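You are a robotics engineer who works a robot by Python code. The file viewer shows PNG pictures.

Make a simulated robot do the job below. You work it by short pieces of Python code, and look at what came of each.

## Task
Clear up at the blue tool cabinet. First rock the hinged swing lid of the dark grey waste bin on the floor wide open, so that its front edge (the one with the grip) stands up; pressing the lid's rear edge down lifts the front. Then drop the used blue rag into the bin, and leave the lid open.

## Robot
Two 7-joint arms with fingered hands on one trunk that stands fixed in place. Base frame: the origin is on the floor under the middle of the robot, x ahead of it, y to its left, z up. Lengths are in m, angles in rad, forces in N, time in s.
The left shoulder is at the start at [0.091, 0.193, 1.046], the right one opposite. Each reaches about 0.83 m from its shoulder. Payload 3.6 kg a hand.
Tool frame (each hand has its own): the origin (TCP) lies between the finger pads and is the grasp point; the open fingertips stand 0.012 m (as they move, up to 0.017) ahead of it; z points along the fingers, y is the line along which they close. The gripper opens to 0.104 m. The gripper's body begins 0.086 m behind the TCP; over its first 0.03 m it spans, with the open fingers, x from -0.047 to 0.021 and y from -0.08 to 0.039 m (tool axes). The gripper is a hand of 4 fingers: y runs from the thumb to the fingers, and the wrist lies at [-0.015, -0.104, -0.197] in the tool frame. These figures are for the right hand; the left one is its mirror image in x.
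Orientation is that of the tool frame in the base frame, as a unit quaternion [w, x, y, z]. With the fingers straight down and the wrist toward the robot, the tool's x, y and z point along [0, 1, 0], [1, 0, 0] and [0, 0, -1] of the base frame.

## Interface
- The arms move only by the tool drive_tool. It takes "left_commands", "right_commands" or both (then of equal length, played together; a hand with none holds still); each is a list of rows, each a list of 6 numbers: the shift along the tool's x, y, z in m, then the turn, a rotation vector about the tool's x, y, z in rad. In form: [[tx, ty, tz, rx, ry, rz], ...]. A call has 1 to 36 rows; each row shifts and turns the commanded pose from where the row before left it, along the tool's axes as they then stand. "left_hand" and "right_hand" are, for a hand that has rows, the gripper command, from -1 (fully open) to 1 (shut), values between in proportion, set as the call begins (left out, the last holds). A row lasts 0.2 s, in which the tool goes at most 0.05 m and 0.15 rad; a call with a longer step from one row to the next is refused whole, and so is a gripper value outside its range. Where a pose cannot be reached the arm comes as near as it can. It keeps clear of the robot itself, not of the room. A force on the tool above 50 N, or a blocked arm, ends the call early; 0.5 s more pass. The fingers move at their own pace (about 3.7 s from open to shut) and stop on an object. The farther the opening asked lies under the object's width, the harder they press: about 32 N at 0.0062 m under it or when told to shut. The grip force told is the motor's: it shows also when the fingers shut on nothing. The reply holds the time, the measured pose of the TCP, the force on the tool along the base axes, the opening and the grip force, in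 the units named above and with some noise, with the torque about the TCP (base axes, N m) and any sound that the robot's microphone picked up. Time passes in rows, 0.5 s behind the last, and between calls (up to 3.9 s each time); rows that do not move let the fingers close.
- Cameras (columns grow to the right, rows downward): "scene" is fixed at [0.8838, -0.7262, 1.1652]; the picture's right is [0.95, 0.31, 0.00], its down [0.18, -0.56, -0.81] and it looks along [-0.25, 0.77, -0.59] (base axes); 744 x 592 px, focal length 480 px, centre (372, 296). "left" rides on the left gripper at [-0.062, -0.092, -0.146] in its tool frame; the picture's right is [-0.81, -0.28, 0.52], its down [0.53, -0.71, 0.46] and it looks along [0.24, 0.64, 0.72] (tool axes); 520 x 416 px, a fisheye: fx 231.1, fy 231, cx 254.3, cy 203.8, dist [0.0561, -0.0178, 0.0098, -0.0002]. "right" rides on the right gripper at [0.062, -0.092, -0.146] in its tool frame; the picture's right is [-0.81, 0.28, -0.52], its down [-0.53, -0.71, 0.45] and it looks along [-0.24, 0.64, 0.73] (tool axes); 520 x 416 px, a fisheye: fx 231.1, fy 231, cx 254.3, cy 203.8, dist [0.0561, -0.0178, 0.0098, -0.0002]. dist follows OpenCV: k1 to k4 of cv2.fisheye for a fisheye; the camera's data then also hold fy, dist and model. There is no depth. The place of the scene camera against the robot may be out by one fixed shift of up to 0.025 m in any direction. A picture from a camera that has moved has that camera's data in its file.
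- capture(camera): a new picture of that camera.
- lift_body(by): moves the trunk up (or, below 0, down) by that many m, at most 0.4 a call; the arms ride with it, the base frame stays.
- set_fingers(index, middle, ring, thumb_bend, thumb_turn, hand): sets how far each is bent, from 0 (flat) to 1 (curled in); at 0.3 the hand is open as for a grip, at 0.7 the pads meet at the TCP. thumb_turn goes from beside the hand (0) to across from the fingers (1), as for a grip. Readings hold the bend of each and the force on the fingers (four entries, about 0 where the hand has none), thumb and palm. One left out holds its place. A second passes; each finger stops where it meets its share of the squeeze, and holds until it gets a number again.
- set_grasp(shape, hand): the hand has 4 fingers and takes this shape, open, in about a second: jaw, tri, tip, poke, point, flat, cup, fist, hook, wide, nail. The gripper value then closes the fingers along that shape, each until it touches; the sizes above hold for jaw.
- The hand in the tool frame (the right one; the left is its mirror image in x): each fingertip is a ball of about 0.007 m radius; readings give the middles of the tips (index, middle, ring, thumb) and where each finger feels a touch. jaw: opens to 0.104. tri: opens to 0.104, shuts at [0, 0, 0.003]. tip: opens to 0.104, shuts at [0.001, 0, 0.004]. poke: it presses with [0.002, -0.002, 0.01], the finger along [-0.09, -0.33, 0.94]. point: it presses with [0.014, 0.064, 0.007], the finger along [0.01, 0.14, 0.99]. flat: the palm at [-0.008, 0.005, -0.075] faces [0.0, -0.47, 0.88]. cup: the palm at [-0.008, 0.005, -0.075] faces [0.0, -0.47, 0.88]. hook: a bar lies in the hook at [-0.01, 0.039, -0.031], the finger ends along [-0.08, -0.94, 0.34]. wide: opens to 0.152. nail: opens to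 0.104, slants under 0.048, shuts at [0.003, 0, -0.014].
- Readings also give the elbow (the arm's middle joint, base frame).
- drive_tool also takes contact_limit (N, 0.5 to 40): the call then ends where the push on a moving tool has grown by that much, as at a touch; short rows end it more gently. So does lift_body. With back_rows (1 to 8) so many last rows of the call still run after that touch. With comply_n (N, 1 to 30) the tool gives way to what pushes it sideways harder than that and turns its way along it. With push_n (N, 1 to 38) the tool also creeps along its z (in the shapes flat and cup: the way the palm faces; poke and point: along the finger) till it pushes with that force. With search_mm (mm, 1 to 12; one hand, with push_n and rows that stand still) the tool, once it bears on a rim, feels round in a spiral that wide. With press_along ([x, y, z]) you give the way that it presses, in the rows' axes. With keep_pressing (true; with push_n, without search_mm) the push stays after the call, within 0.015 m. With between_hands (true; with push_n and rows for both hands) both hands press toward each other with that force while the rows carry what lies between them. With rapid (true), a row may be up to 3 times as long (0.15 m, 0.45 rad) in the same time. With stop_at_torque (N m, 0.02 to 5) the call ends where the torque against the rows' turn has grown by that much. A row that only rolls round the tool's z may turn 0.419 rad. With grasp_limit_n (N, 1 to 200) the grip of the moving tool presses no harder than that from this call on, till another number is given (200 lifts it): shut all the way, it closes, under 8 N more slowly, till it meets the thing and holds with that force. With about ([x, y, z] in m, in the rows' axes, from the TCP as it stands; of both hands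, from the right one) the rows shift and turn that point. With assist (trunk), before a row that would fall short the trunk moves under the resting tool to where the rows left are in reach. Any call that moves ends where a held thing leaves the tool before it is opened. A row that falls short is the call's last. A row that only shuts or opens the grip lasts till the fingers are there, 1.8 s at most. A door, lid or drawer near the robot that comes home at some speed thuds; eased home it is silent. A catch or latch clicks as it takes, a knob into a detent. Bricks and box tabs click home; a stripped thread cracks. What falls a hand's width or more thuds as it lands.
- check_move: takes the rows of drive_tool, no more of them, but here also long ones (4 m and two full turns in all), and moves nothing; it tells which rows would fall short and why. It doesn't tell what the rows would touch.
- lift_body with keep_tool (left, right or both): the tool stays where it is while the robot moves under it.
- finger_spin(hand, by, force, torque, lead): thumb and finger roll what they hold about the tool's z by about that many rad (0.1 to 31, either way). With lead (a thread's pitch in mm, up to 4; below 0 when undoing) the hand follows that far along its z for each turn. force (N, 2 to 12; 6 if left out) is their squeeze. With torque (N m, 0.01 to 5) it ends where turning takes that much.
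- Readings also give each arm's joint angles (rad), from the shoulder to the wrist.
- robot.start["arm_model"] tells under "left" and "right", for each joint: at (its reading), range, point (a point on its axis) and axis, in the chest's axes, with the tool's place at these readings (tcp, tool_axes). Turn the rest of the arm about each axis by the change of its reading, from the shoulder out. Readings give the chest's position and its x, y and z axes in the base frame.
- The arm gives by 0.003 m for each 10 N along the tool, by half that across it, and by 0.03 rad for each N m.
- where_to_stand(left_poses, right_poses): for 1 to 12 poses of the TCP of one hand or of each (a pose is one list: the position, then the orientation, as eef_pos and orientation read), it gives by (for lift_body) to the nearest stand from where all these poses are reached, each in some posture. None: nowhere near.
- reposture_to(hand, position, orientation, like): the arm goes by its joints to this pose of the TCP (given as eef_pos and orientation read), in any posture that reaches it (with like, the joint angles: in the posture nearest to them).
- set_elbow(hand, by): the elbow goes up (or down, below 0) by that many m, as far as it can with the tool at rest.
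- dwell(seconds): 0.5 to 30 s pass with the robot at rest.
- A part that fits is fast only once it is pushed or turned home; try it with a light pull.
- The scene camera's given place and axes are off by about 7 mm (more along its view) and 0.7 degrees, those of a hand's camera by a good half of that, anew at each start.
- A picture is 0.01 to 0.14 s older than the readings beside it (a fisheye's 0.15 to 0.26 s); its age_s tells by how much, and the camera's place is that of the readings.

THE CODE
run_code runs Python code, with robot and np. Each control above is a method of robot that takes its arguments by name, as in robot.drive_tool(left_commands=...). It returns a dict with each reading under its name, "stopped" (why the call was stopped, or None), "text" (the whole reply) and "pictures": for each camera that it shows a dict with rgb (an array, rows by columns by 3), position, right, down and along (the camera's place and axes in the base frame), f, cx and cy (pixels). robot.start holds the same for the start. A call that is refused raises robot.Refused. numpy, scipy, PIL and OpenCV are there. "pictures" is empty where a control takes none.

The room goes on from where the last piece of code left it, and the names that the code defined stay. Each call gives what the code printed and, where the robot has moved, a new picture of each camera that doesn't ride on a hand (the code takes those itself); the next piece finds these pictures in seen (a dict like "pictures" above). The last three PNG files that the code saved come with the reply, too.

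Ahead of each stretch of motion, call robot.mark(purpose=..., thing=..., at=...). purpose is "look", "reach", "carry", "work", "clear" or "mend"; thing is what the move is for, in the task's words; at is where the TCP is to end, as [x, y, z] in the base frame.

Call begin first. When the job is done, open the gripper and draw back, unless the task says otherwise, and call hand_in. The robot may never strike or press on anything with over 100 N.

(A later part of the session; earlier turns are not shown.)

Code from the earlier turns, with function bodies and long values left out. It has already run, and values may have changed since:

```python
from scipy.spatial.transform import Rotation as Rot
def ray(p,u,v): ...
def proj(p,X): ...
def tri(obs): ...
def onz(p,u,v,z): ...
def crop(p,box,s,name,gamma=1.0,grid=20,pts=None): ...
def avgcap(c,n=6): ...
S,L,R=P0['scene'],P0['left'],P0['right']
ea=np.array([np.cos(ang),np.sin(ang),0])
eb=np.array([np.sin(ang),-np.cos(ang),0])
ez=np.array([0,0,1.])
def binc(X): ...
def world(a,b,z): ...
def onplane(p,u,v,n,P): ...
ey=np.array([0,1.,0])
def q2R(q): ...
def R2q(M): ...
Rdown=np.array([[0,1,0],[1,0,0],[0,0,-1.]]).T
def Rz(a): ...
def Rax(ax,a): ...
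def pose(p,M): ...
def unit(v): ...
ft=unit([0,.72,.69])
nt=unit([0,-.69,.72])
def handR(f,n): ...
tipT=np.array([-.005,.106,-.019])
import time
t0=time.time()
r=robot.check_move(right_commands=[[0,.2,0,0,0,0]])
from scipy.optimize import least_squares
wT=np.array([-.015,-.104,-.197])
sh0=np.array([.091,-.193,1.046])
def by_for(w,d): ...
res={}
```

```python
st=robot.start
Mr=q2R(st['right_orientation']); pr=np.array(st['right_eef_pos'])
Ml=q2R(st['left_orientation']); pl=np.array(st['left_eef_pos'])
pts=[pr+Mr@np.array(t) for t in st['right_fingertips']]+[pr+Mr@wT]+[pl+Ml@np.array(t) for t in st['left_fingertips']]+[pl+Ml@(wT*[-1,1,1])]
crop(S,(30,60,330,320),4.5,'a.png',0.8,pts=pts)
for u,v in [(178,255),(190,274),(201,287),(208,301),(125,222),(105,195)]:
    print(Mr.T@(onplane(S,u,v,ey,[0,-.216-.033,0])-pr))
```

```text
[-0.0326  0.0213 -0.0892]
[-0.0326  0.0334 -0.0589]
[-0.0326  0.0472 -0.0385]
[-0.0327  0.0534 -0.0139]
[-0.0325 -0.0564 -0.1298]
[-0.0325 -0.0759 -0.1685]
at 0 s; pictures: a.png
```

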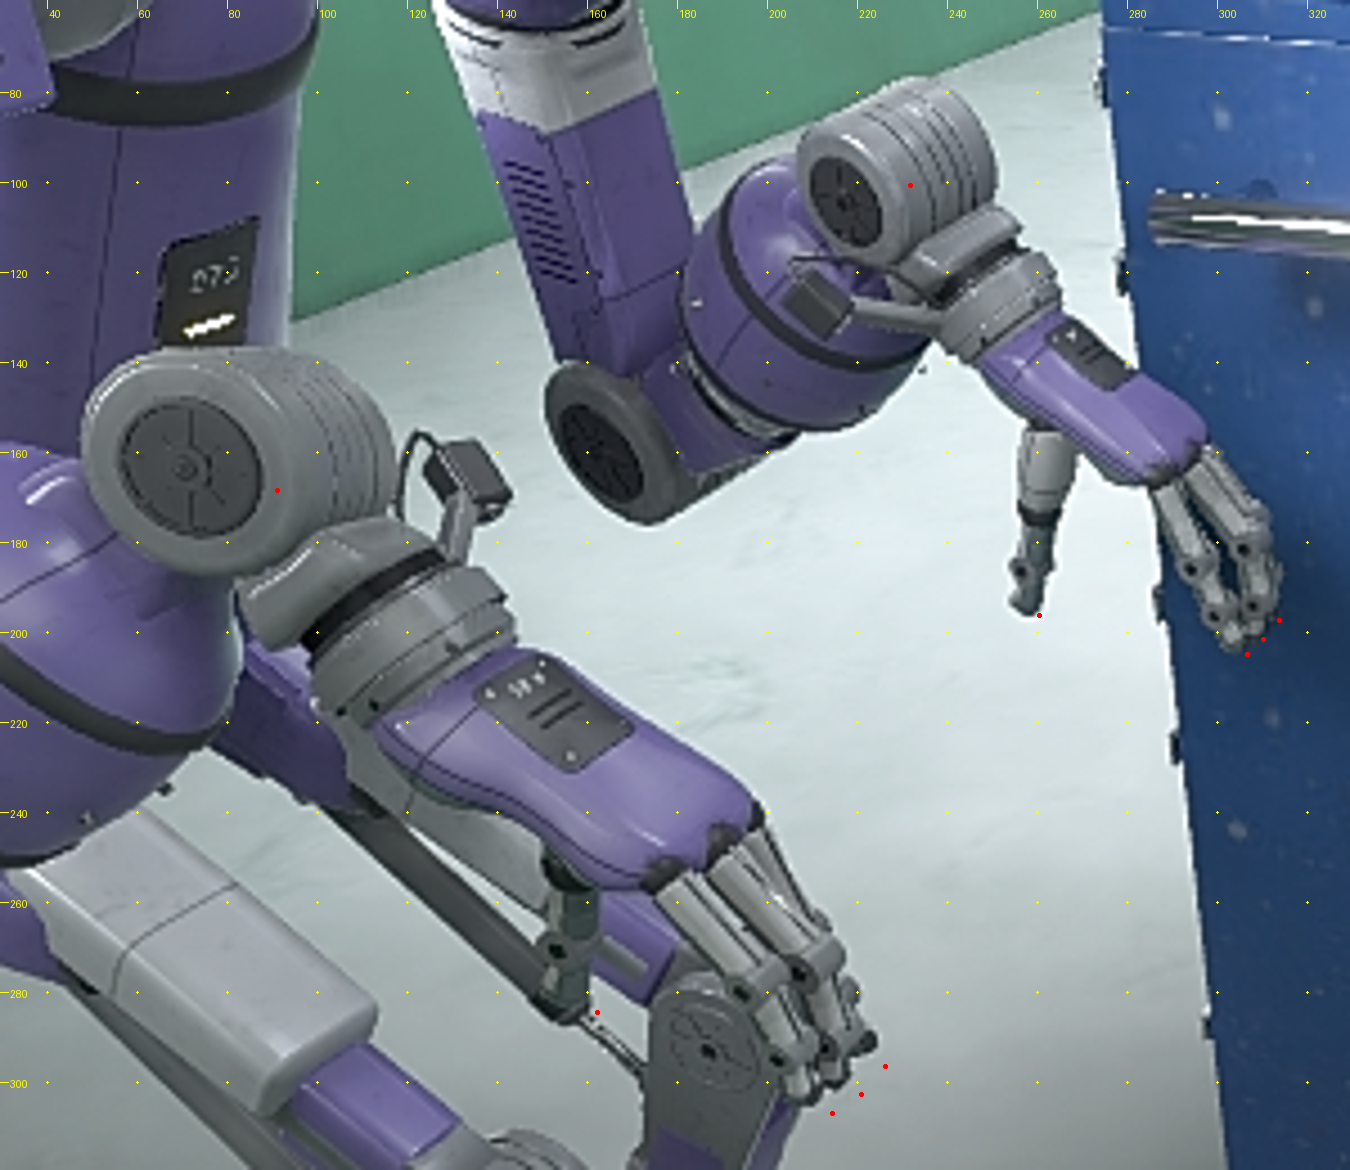

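```python
def adj(p,x):
    q=dict(p); B=np.array([p['right'],p['down'],p['along']]).T
    q['position']=np.array(p['position'])+B@x[:3]; B2=B@Rot.from_rotvec(x[3:6]).as_matrix()
    q['right'],q['down'],q['along']=B2.T
    return q
known=[('scene',S,pts[0],(221.5,290.5),1),('scene',S,pts[1],(214.5,297.5),1),('scene',S,pts[2],(208.5,301.5),1),('scene',S,pts[3],(156.5,282.5),2),
       ('scene',S,pts[5],(304,202),1),('scene',S,pts[8],(257.5,193.5),1)]
shared=[[('scene',S,396.5,382.5),('left',L,343.5,114),('right',R,186,141)],
[('scene',S,431.5,376.5),('left',L,319,111.3),('right',R,185.5,121)],
[('left',L,297,124.5),('right',R,176,111)],[('left',L,380.5,137.5),('right',R,177.5,183)],
[('left',L,381.5,143),('right',R,174,187.5)],
[('scene',S,306,353),('left',L,331.5,331),('right',R,11.5,235)],[('left',L,281,218),('right',R,99.5,143)],
[('scene',S,493.5,71.5),('left',L,77,30.5)],[('left',L,200.5,36),('right',R,298.5,31.5)]]
idx={'scene':0,'left':6,'right':12}
def ba():
    X0=[tri([(p,u,v) for c,p,u,v in o])[0] for o in shared]
    sig=np.r_[[.012]*3,[.012]*3,[.004]*3,[.007]*3,[.004]*3,[.007]*3]
    def f(x):
        r=list(x[:18]/sig)
        for c,p,X,uv,s in known: r+=list((proj(adj(p,x[idx[c]:idx[c]+6]),X)-uv)/s)
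        for i,o in enumerate(shared):
            for c,p,u,v in o: r+=list((proj(adj(p,x[idx[c]:idx[c]+6]),x[18+3*i:21+3*i])-[u,v])/.8)
        return r
    s=least_squares(f,np.r_[np.zeros(18),np.ravel(X0)])
    return s
s=ba(); cal={c:s.x[i:i+6] for c,i in idx.items()}
print(cal); print(s.x[18:].reshape(-1,3)); print(np.round(s.fun,1))
crop(adj(R,cal['right']),(150,120,400,380),4,'a.png',0.7,pts=pts[:4])
crop(adj(L,cal['left']),(130,120,380,380),4,'b.png',0.7,pts=pts[5:9])
```

```text
{'scene': array([ 0.0119,  0.0091,  0.0023,  0.0025, -0.0042, -0.0031]), 'left': array([-0.0002,  0.0007, -0.0008, -0.002 , -0.0006,  0.0033]), 'right': array([ 0.0018,  0.0025, -0.0002, -0.0016,  0.0036,  0.0031])}
[[ 0.7326 -0.0755  0.4563]
 [ 0.7951 -0.0372  0.456 ]
 [ 0.8742  0.0242  0.4002]
 [ 0.6467 -0.1153  0.4074]
 [ 0.6421 -0.1131  0.3915]
 [ 0.3529  0.2592  0.1281]
 [ 0.8136  0.2623  0.1132]
 [ 0.8075  0.2596  0.9673]
 [ 9.0177  0.1124 -0.3597]]
[ 1.   0.8  0.2  0.2 -0.4 -0.3 -0.   0.2 -0.2 -0.3 -0.1  0.5  0.5  0.6
 -0.  -0.2  0.5  0.4 -0.8  1.1  0.6  0.1  0.   0.2  0.3 -1.4 -0.4 -0.3
  0.1 -0.4  0.1 -0.3  0.1  0.4  0.5  0.1  0.3 -0.3  0.5  0.4  0.2 -0.1
 -0.1 -0.1 -0.   0.1 -0.3 -0.3 -0.2  0.4 -0.  -0.  -0.   0.  -0.3  0.3
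 -0.1 -0.1 -0.2 -0.2 -0.2 -0.2 -0.1  0.2  0.1  0.3 -0.3 -0.2  0.2  0.3
  0.2 -0.3]
at 0 s; pictures: a.png, b.png
```

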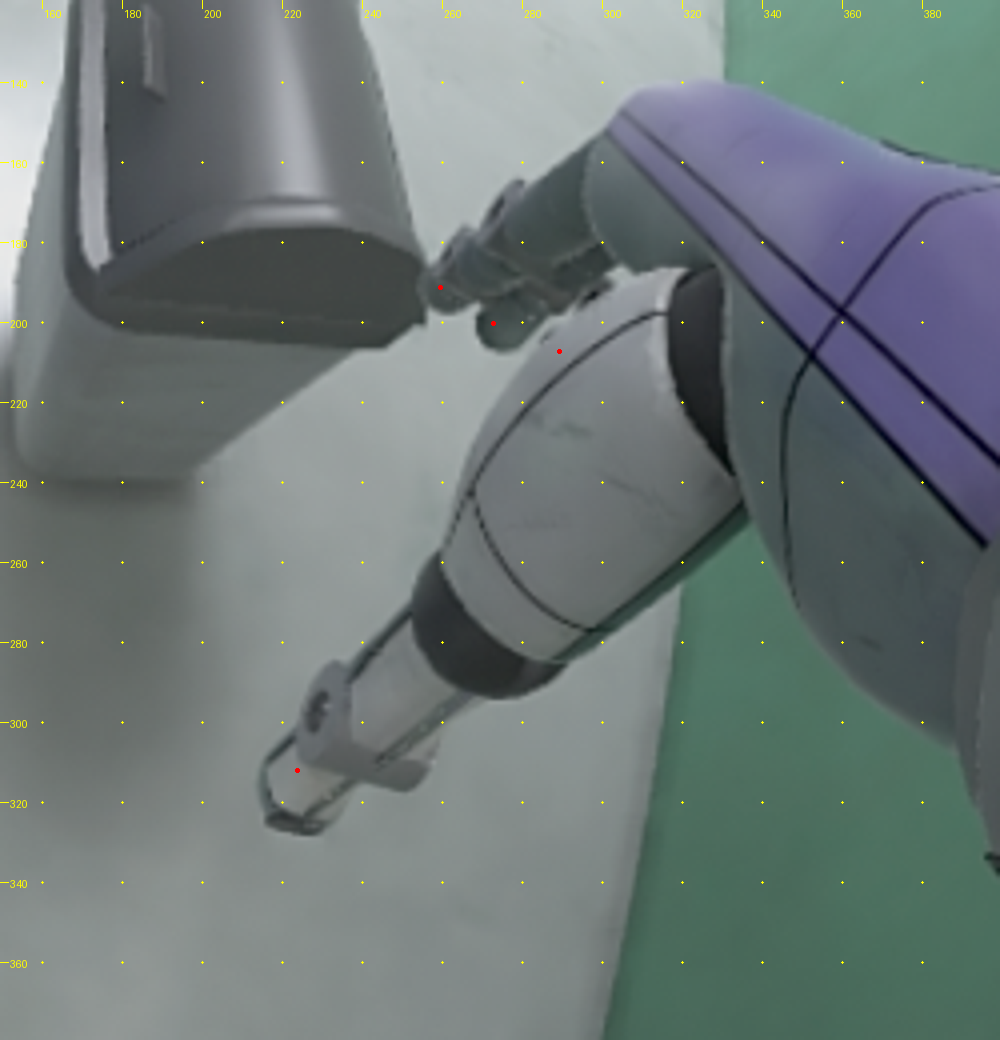

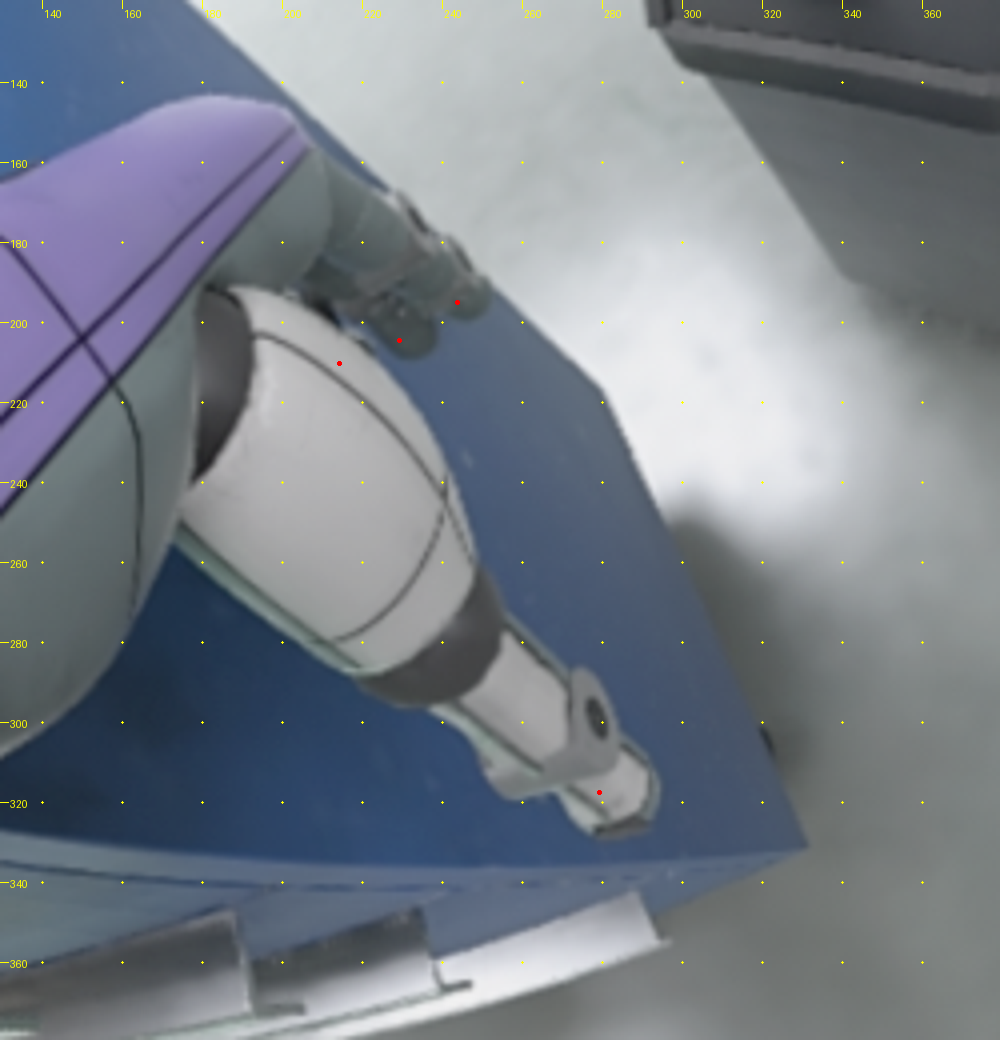

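```python
from scipy.spatial.transform import Slerp
from scipy.interpolate import CubicSpline, PchipInterpolator
C=np.array([0.815,-0.143,0])
state=dict(robot.start)
def upd(r):
    for k,v in r.items():
        if k!='pictures': state[k]=v
    return r
def cur(h): return np.array(state[h+'_eef_pos']),q2R(state[h+'_orientation'])
def to_rows(p,M,poses):
    rows=[]
    for p2,M2 in poses:
        rows.append([float(x) for x in np.r_[M.T@(p2-p),Rot.from_matrix(M.T@M2).as_rotvec()]]); p,M=p2,M2
    return rows
def path(p,M,wps,step=.035,rstep=.11,n=None,ease=True):
    Ps=np.array([p]+[w[0] for w in wps]); Rs=Rot.from_matrix([M]+[w[1] for w in wps])
    d=[max(np.linalg.norm(Ps[i+1]-Ps[i])/step,(Rs[i].inv()*Rs[i+1]).magnitude()/rstep,1e-3) for i in range(len(wps))]
    T=np.r_[0,np.cumsum(d)]
    sp=PchipInterpolator(T,Ps) if len(wps)>1 else (lambda t:Ps[0]+(Ps[1]-Ps[0])*t/T[-1])
    sl=Slerp(T,Rs)
    if n is None: n=int(np.ceil(T[-1]))+(2 if ease else 0)
    w=np.ones(n)
    if ease and n>=5: w[0]=w[-1]=.35; w[1]=w[-2]=.7
    ts=np.minimum(np.cumsum(w)/w.sum()*T[-1],T[-1])
    return [(np.array(sp(t)),sl(t).as_matrix()) for t in ts]
def rows_for(h,wps,**k):
    p,M=cur(h); return to_rows(p,M,path(p,M,wps,**k))
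def show(r,h):
    print('t',r.get('t'),'stopped',r['stopped'])
    for k,v in r.items():
        if k.startswith(h) or not (k.startswith('left') or k.startswith('right') or k in('text','pictures','t','stopped')): print(' ',k,v)
def cap(c,n=4): return adj(avgcap(c,n),cal[c])
AM=robot.start['arm_model']
def fk(h,q,cp=None,cA=None):
    m=AM[h]; 
    if cp is None: cp=np.array(state['chest position']); cA=np.array(state['chest axes']).T
    Rm=np.eye(3); t=np.zeros(3); J=[]
    for i in range(7):
        pt=np.array(m['point'][i]); J.append(cp+cA@(Rm@pt+t))
        Ri=Rot.from_rotvec(unit(m['axis'][i])*(q[i]-m['at'][i])).as_matrix()
        t=t+Rm@(pt-Ri@pt); Rm=Rm@Ri
    return cp+cA@(Rm@np.array(m['tcp'])+t), cA@Rm@np.array(m['tool_axes']).T, np.array(J)
def ik(h,p,M,q0,cp=None,cA=None):
    lo,hi=np.array(AM[h]['range']).T; q0=np.clip(q0,lo+1e-4,hi-1e-4)
    def f(q):
        a,B,_=fk(h,q,cp,cA); return np.r_[(a-p)*100,Rot.from_matrix(B.T@M).as_rotvec()*30,(q-q0)*.3]
    s=least_squares(f,q0,bounds=(lo,hi)); return s.x,np.linalg.norm(s.fun[:3])/100
print(fk('right',state['right_joint angles']))
Mp=handR(ea*.55-ez*.83,-eb); tipT=np.array([-.012,.085,-.004])
p_pre=world(-.14,.085,.82)-Mp@tipT
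print(p_pre,p_pre+Mp@wT)
rows=rows_for('right',[(p_pre,Mp)]); print(len(rows))
print(robot.check_move(right_commands=rows)['text'])
q=np.array(state['right_joint angles'])
for p,M in path(*cur('right'),[(p_pre,Mp)]): q,e=ik('right',p,M,q)
print(q,e,fk('right',q)[2][3])
cp2=np.array([.125,0,.797]); cA2=Rax([0,1,0],55)
for tw in [(-.14,.085,.56),(-.04,.085,.46),(-.04,.06,.40),(-.04,.02,.36)]:
    q,e=ik('right',world(*tw)-Mp@tipT,Mp,q,cp2,cA2); print(q,e,fk('right',q,cp2,cA2)[2][3])
```

```text
(array([ 0.4138, -0.2159,  0.7151]), array([[ 0.0003,  1.0001,  0.002 ],
       [ 1.    , -0.0003, -0.0006],
       [-0.0006,  0.002 , -1.0001]]), array([[ 0.0905, -0.1234,  1.0459],
       [ 0.0904, -0.1914,  1.0459],
       [ 0.0801, -0.2421,  0.9679],
       [ 0.0847, -0.3579,  0.7804],
       [ 0.1701, -0.3227,  0.8092],
       [ 0.309 , -0.2308,  0.9122],
       [ 0.3422, -0.2308,  0.8683]]))
[ 0.6887 -0.2477  0.8755] [ 0.6152 -0.3752  1.0434]
13
every row is in reach
right fingertips at the last pose, as now bent (base frame): [[0.733, -0.265, 0.843], [0.722, -0.272, 0.833], [0.71, -0.283, 0.826], [0.647, -0.224, 0.911]]
[ 1.6834  0.3328  0.0925  0.9907  0.6394 -1.7618  0.8752] 7.769116267684412e-06 [ 0.3615 -0.2959  0.9284]
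[ 1.8691  0.3495  0.1439  1.3065  0.6965 -1.9063  0.9755] 1.994240607354797e-05 [ 0.3844 -0.3034  0.6242]
[ 2.0345  0.224   0.0367  0.6622  0.5915 -1.4309  0.7811] 0.00012823084422086055 [ 0.4177 -0.2629  0.6615]
[ 1.9058  0.1859  0.0394  0.7113  0.5905 -1.3435  0.771 ] 9.083447210201946e-06 [ 0.4021 -0.2514  0.625 ]
[ 1.7603  0.132   0.0274  0.8569  0.5683 -1.3112  0.8223] 2.0252831799144342e-05 [ 0.3787 -0.2344  0.5862]
at 0 s; pictures: scene
```

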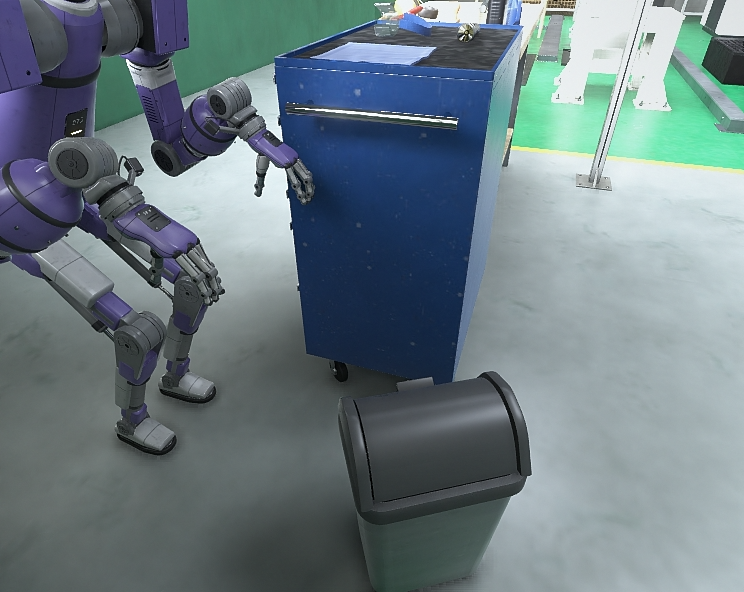

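```python
Mpre=handR(ea*.65-ez*.76,-eb)
p_pre=world(-.12,.085,.82)-Mpre@tipT
robot.mark(purpose='reach',thing="rear edge of the waste bin's swing lid",at=[float(x) for x in p_pre-[0,0,.265]])
r=upd(robot.set_fingers(index=.16,middle=.15,ring=.14,thumb_bend=.1,thumb_turn=0,hand='right'))
r=upd(robot.drive_tool(right_commands=rows_for('right',[(p_pre,Mpre)]))); show(r,'right')
R1=cap('right'); S1=cap('scene'); st1=dict(state)
if r['stopped'] is None:
    r=upd(robot.lift_body(by=-.265)); print(r['text'])
R2=cap('right'); S2=cap('scene'); L2=cap('left'); st2=dict(state)
def tips(h,s=None):
    s=s or state; M=q2R(s[h+'_orientation']); return [np.array(s[h+'_eef_pos'])+M@np.array(t) for t in s[h+'_fingertips']]
crop(R2,(0,0,520,416),2.2,'a.png',.7,grid=40,pts=tips('right'))
crop(L2,(0,0,520,416),2.2,'b.png',.7,grid=40,pts=tips('right'))
crop(S2,(240,260,560,560),4,'c.png',.7,pts=tips('right'))
```

```text
t 4.6 stopped None
  right_eef_pos [0.6978, -0.2394, 0.8729]
  right_orientation [-0.44, 0.794, 0.367, 0.204]
  right_force [-0.1, -0.3, -0.2]
  right_torque [-0.01, 0.02, 0.03]
  right_finger_gap 0.1603
  right_gripper_force 0.1
  right_shape fingers
  right_bend [0.18, 0.15, 0.14, 0.04, 0.04]
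  right_finger forces [0.1, 0.2, 0.0, 0.0, 0.0, 0.2]
  right_fingertips [[0.0078, 0.0749, -0.0048], [-0.0112, 0.0842, -0.0027], [-0.0301, 0.0814, -0.0097], [0.1067, -0.0428, -0.0877]]
  right_joint angles [1.623, 0.321, 0.127, 1.04, 0.702, -1.676, 0.848]
  right_elbow [0.3518, -0.2951, 0.9136]
  right joints allow a turn about the tool's z of [0.698, -1.222]
  trunk travel left (down, up) [-0.274, 0.262]
  chest position [0.0742, 0.0012, 1.0575]
  chest axes [[0.8139, 0.0, -0.581], [0.0, 1.0, 0.0], [0.581, 0.0, 0.8139]]
t: 8.4
left_eef_pos: [0.3843, 0.1592, 0.3843]
left_orientation: [-0.07, 0.703, 0.704, -0.073]
left_force: [-0.7, -0.3, 0.1]
left_torque: [-0.01, 0.0, 0.0]
left_finger_gap: 0.1038
left_gripper_force: 0.2
left_shape: jaw
left_bend: [0.3, 0.3, 0.3, 0.3, 0.97]
left_finger forces: [0.0, 0.1, 0.0, 0.0, 0.0, 0.0]
left_fingertips: [[-0.0065, 0.0576, 0.0035], [0.0112, 0.0582, 0.0035], [0.0272, 0.0598, -0.0001], [-0.0005, -0.0592, 0.0026]]
left_joint angles: [0.415, 0.162, -0.157, 2.51, -0.01, -1.641, 0.225]
left_elbow: [0.0611, 0.2412, 0.487]
right_eef_pos: [0.7019, -0.2421, 0.6091]
right_orientation: [-0.442, 0.794, 0.362, 0.206]
right_force: [0.2, 0.4, 0.4]
right_torque: [-0.03, 0.02, 0.03]
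right_finger_gap: 0.1604
right_gripper_force: 0.1
right_shape: fingers
right_bend: [0.17, 0.15, 0.14, 0.04, 0.04]
right_finger forces: [0.0, 0.1, 0.1, 0.0, 0.0, 0.1]
right_fingertips: [[0.0078, 0.0749, -0.0048], [-0.0112, 0.0842, -0.0027], [-0.0301, 0.0814, -0.0097], [0.1067, -0.0428, -0.0877]]
right_joint angles: [1.607, 0.363, 0.185, 1.461, 0.806, -1.833, 1.005]
right_elbow: [0.3865, -0.3073, 0.5919]
trunk travel left (down, up): [-0.009, 0.527]
chest position: [0.1471, 0.0001, 0.7946]
chest axes: [[0.6734, 0.0, -0.7393], [0.0, 1.0, 0.0], [0.7393, 0.0, 0.6734]]
at 8 s; pictures: scene, a.png, b.png, c.png
```

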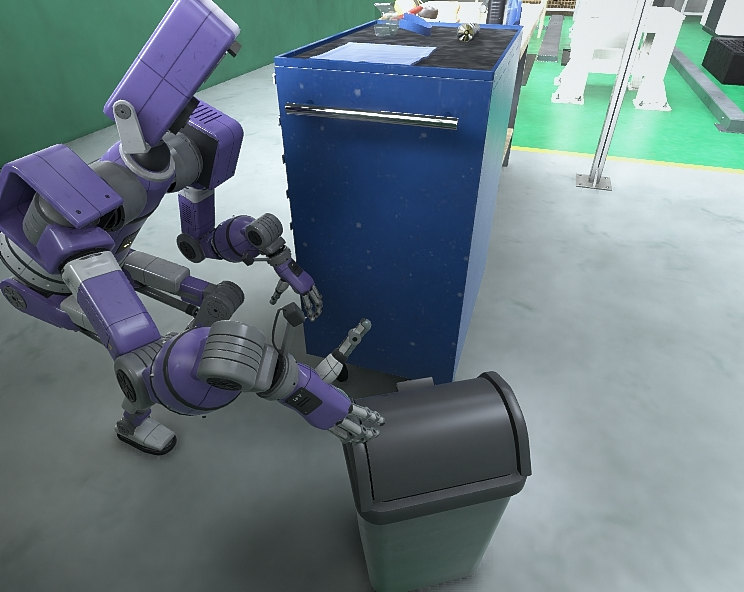

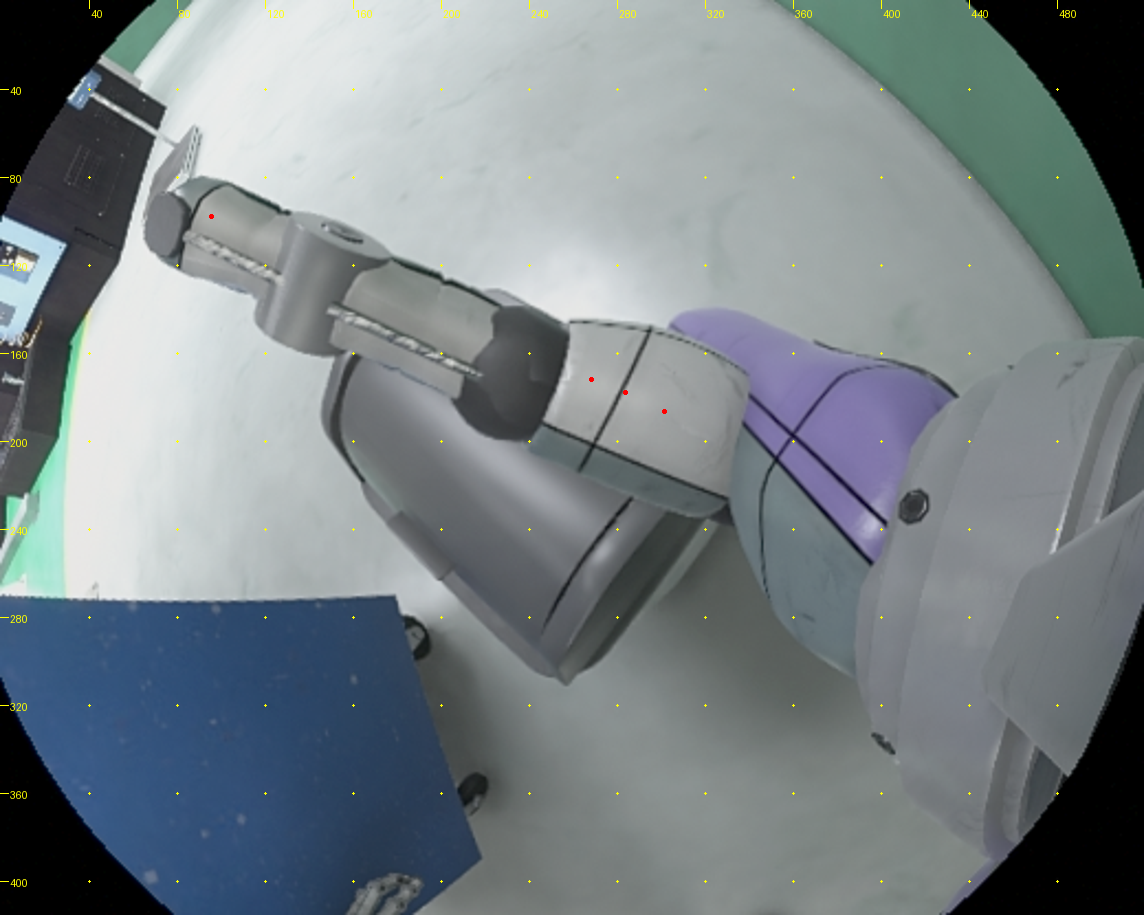

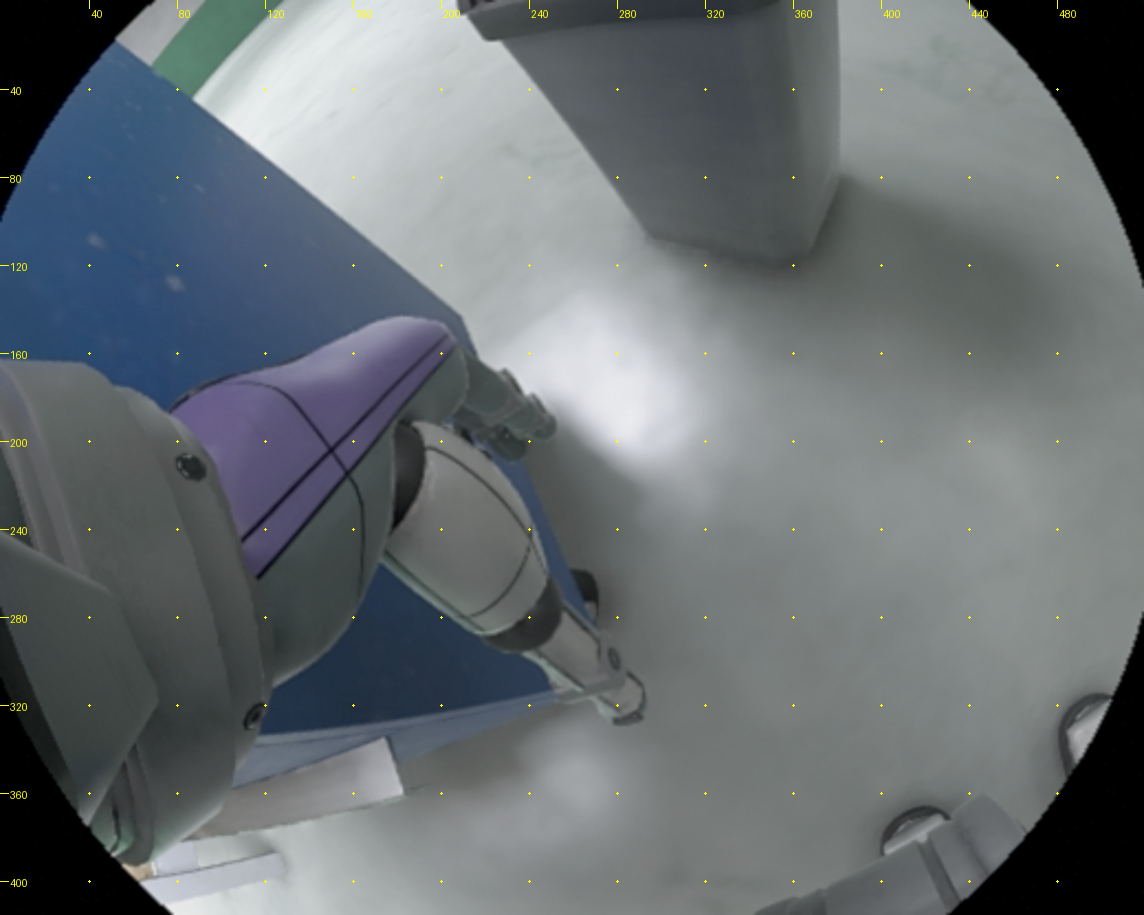

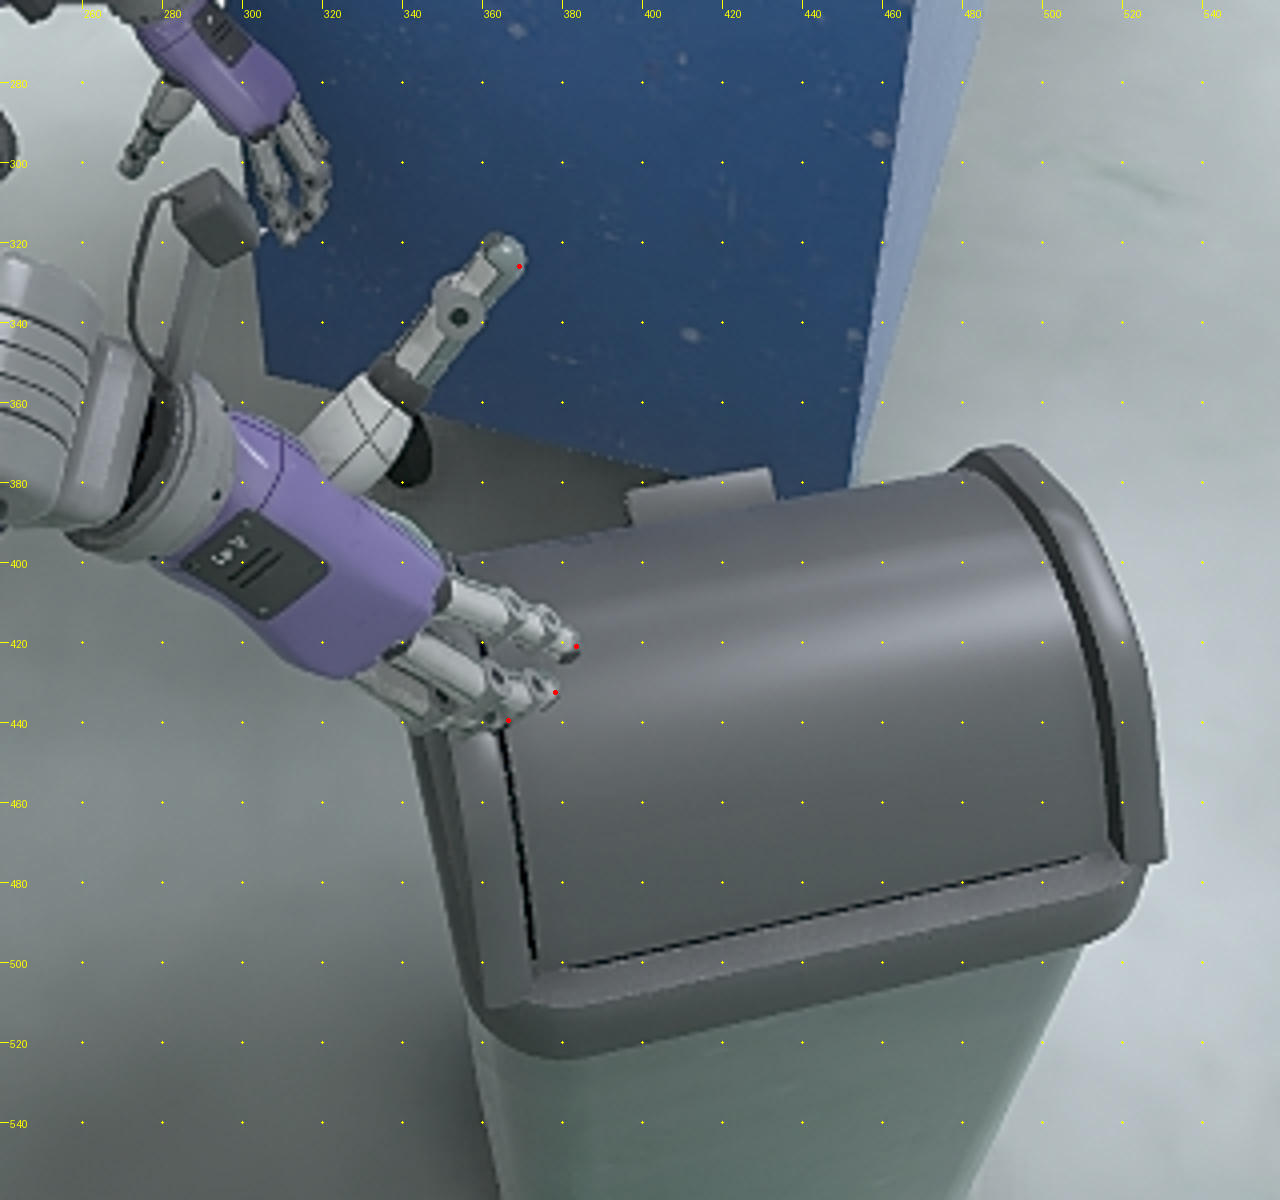

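```python
g=[[0.7326,-0.0755,0.4563],[0.7951,-0.0372,0.456],[0.3529,0.2592,0.1281],[0.8136,0.2623,0.1132]]
crop(R2,(130,140,340,400),5,'a.png',.7,pts=g)
crop(R1,(150,180,360,416),5,'b.png',.7,pts=g)
crop(S1,(180,120,420,340),4,'c.png',.7,pts=tips('right',st1))
```

```text
at 8 s; pictures: a.png, b.png, c.png
```

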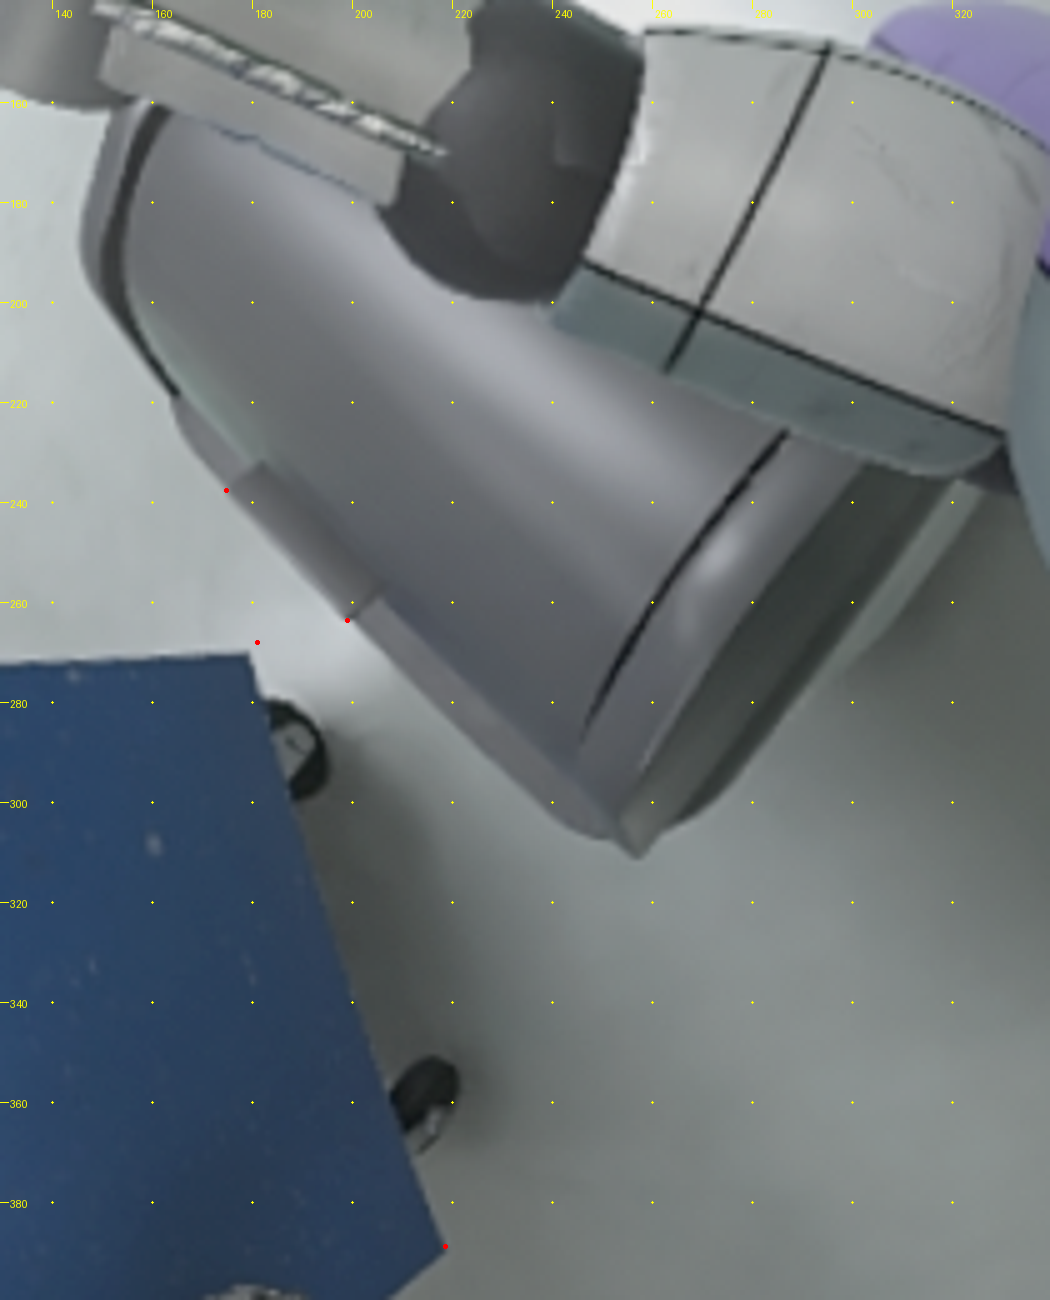

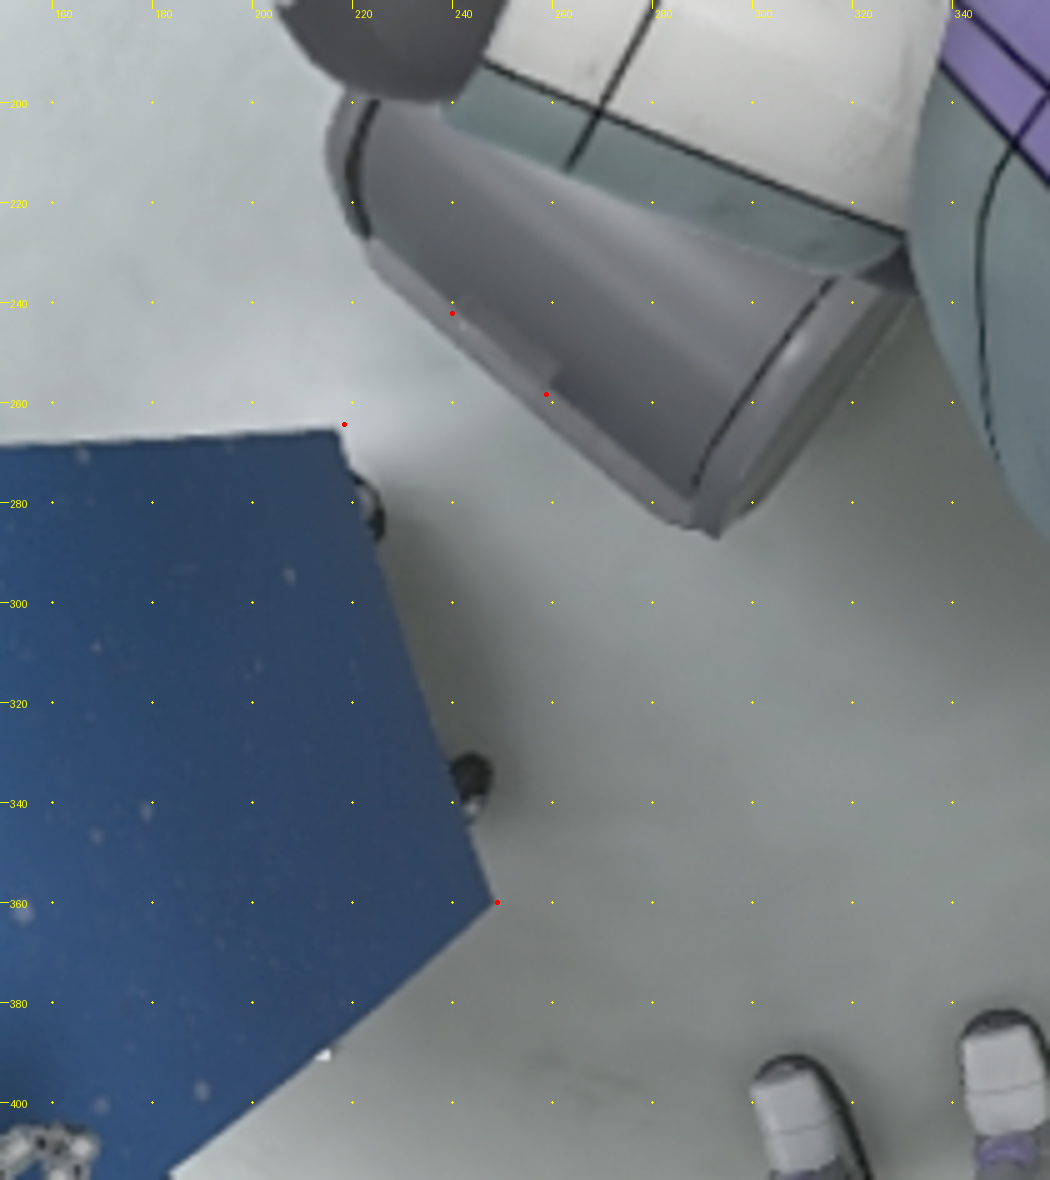

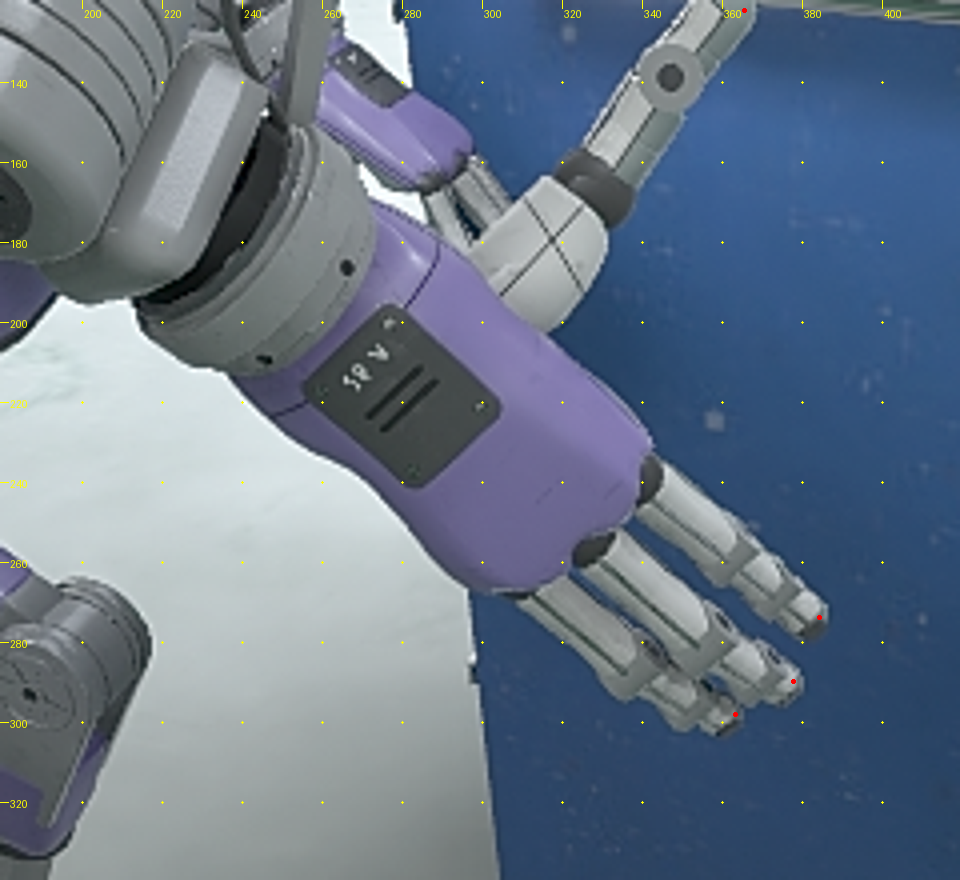

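```python
def unadj(p,x):
    q=dict(p); B2=np.array([p['right'],p['down'],p['along']]).T
    B=B2@Rot.from_rotvec(-x[3:6]).as_matrix(); q['position']=p['position']-B@x[:3]; q['right'],q['down'],q['along']=B.T; return q
R1r,R2r=unadj(R1,cal['right']),unadj(R2,cal['right']); L2r=unadj(L2,cal['left'])
t1,t2=tips('right',st1),tips('right',st2)
known+=[('scene',S,t1[0],(382.5,274),2),('scene',S,t1[1],(376,290.5),2),('scene',S,t1[2],(361,298),2),('scene',S,t2[0],(381.5,421),1.5),('scene',S,t2[1],(376.5,432.5),1.5)]
shared[0]+=[('right',R2r,199.3,263.7)]; shared[1]+=[('right',R2r,174.5,237)]
shared[5]+=[('right',R2r,218.5,389.3),('right',R1r,248.3,360)]; shared[6]+=[('right',R2r,179,270),('right',R1r,217,265.3)]
s=ba(); cal={c:s.x[i:i+6] for c,i in idx.items()}
X=s.x[18:].reshape(-1,3); print(cal); print(X); print(np.abs(s.fun).max())
Sa,La,Ra=adj(S,cal['scene']),adj(L,cal['left']),adj(R,cal['right'])
print('front',binc(X[2]),binc(X[3]),'grip',binc(X[0]),binc(X[1]))
for z in (.4,.41): print(binc(onz(Sa,373.5,503,z)),binc(onz(Sa,517,472,z)))
for nm,p,uvs in [('R',Ra,[(176,111.5),(184,106),(192,101),(200,98.5),(210,97.5),(220,99),(228,103.5),(235,110),(238,116)]),('L',La,[(297,124.5),(296.3,110),(296.3,98),(298,88),(302,80),(308,74.5),(314,72.8)]),('S',Sa,[(517,472),(515,450),(512,430),(507,411),(500,396),(492,384),(484,378)])]:
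    print(nm,[np.round(binc(onplane(p,u,v,ea,world(.13,0,0)))[1:],3).tolist() for u,v in uvs])
```

```text
{'scene': array([ 0.0149,  0.0083, -0.0013,  0.0019, -0.0058, -0.005 ]), 'left': array([-0.0002,  0.0009, -0.0009, -0.0004, -0.0021,  0.0022]), 'right': array([ 0.0006,  0.0019, -0.0008,  0.0002,  0.0063,  0.0028])}
[[ 0.7341 -0.0753  0.4561]
 [ 0.7974 -0.0368  0.4561]
 [ 0.8749  0.0246  0.4017]
 [ 0.6473 -0.1147  0.4087]
 [ 0.6428 -0.1126  0.3928]
 [ 0.3541  0.2589  0.1283]
 [ 0.8094  0.2603  0.1242]
 [ 0.8086  0.2606  0.9691]
 [ 9.2806  0.1189 -0.3727]]
1.5112355106586222
front [ 0.1386 -0.1117  0.4017] [-0.1282 -0.1117  0.4087] grip [-0.0337 -0.1     0.4561] [ 0.0405 -0.0998  0.4561]
[-0.1289  0.107   0.4   ] [0.134  0.1074 0.4   ]
[-0.1303  0.1127  0.41  ] [0.1292 0.1131 0.41  ]
R [[-0.113, 0.407], [-0.097, 0.435], [-0.081, 0.46], [-0.062, 0.476], [-0.036, 0.489], [-0.006, 0.494], [0.024, 0.487], [0.057, 0.471], [0.078, 0.452]]
L [[-0.118, 0.41], [-0.092, 0.446], [-0.069, 0.474], [-0.044, 0.491], [-0.013, 0.497], [0.022, 0.491], [0.051, 0.476]]
S [[0.112, 0.408], [0.091, 0.443], [0.069, 0.471], [0.042, 0.49], [0.012, 0.496], [-0.022, 0.493], [-0.053, 0.477]]
at 8 s; pictures: none, as the robot has not moved
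```

```python
C=C+.003*ea
prof=np.array([[0,.496],[.02,.4945],[.04,.489],[.055,.481],[.069,.471],[.08,.459],[.091,.444],[.112,.408]])
pb=np.linspace(0,.112,57); pz=PchipInterpolator(prof[:,0],prof[:,1])(pb)
lid0=np.c_[np.r_[-pb[::-1],pb[1:]],np.r_[pz[::-1],pz[1:]]]
FT=np.array(state['right_fingertips'])
tipT=FT[1]
Mp=handR(ea*.42-ez*.9,-eb)
def tipsat(p,M): return np.array([binc(p+M@t) for t in FT])
q=np.array(state['right_joint angles'])
for tw in [(-.04,.086,.48),(-.04,.082,.445),(-.04,.06,.40),(-.04,.02,.38)]:
    p=world(*tw)-Mp@tipT
    q,e=ik('right',p,Mp,q); T=tipsat(p,Mp)
    print(q,round(e,4)); print(T,[round(np.hypot(*(lid0-t[1:]).T).min(),4) for t in T], 'knuckle',binc(p+Mp@[-.04,.025,-.08]))
wps=[(world(-.055,.087,.525)-Mp@tipT,Mp),(world(-.04,.086,.485)-Mp@tipT,Mp)]
rows=rows_for('right',wps,step=.02,rstep=.08); print(len(rows),robot.check_move(right_commands=rows)['text'])
```

```text
[ 1.9786  0.229  -0.0722  0.6688  0.5643 -1.576   0.8977] 0.0001
[[-0.0262  0.0811  0.4954]
 [-0.04    0.086   0.48  ]
 [-0.06    0.0891  0.4782]
 [ 0.0032  0.0595  0.6662]] [np.float64(0.0266), np.float64(0.0183), np.float64(0.0194), np.float64(0.176)] knuckle [-0.1068  0.1008  0.555 ]
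[ 1.9319  0.2198 -0.0707  0.641   0.5646 -1.5067  0.8718] 0.0
[[-0.0262  0.0771  0.4604]
 [-0.04    0.082   0.445 ]
 [-0.06    0.0851  0.4432]
 [ 0.0032  0.0555  0.6312]] [np.float64(0.0013), np.float64(0.0069), np.float64(0.0054), np.float64(0.1409)] knuckle [-0.1068  0.0968  0.52  ]
[ 1.8159  0.1925 -0.0714  0.7178  0.5599 -1.4549  0.8896] 0.0
[[-0.0262  0.0551  0.4154]
 [-0.04    0.06    0.4   ]
 [-0.06    0.0631  0.3982]
 [ 0.0032  0.0335  0.5862]] [np.float64(0.0457), np.float64(0.0496), np.float64(0.0477), np.float64(0.0927)] knuckle [-0.1068  0.0748  0.475 ]
[ 1.6758  0.1522 -0.0841  0.9257  0.5384 -1.4853  0.9807] 0.0
[[-0.0262  0.0151  0.3954]
 [-0.04    0.02    0.38  ]
 [-0.06    0.0231  0.3782]
 [ 0.0032 -0.0065  0.5662]] [np.float64(0.0901), np.float64(0.0942), np.float64(0.0924), np.float64(0.0704)] knuckle [-0.1068  0.0348  0.455 ]
9 every row is in reach
right fingertips at the last pose, as now bent (base frame): [[0.837, -0.223, 0.5], [0.827, -0.235, 0.485], [0.812, -0.248, 0.484], [0.849, -0.189, 0.671]]
at 8 s; pictures: scene
```

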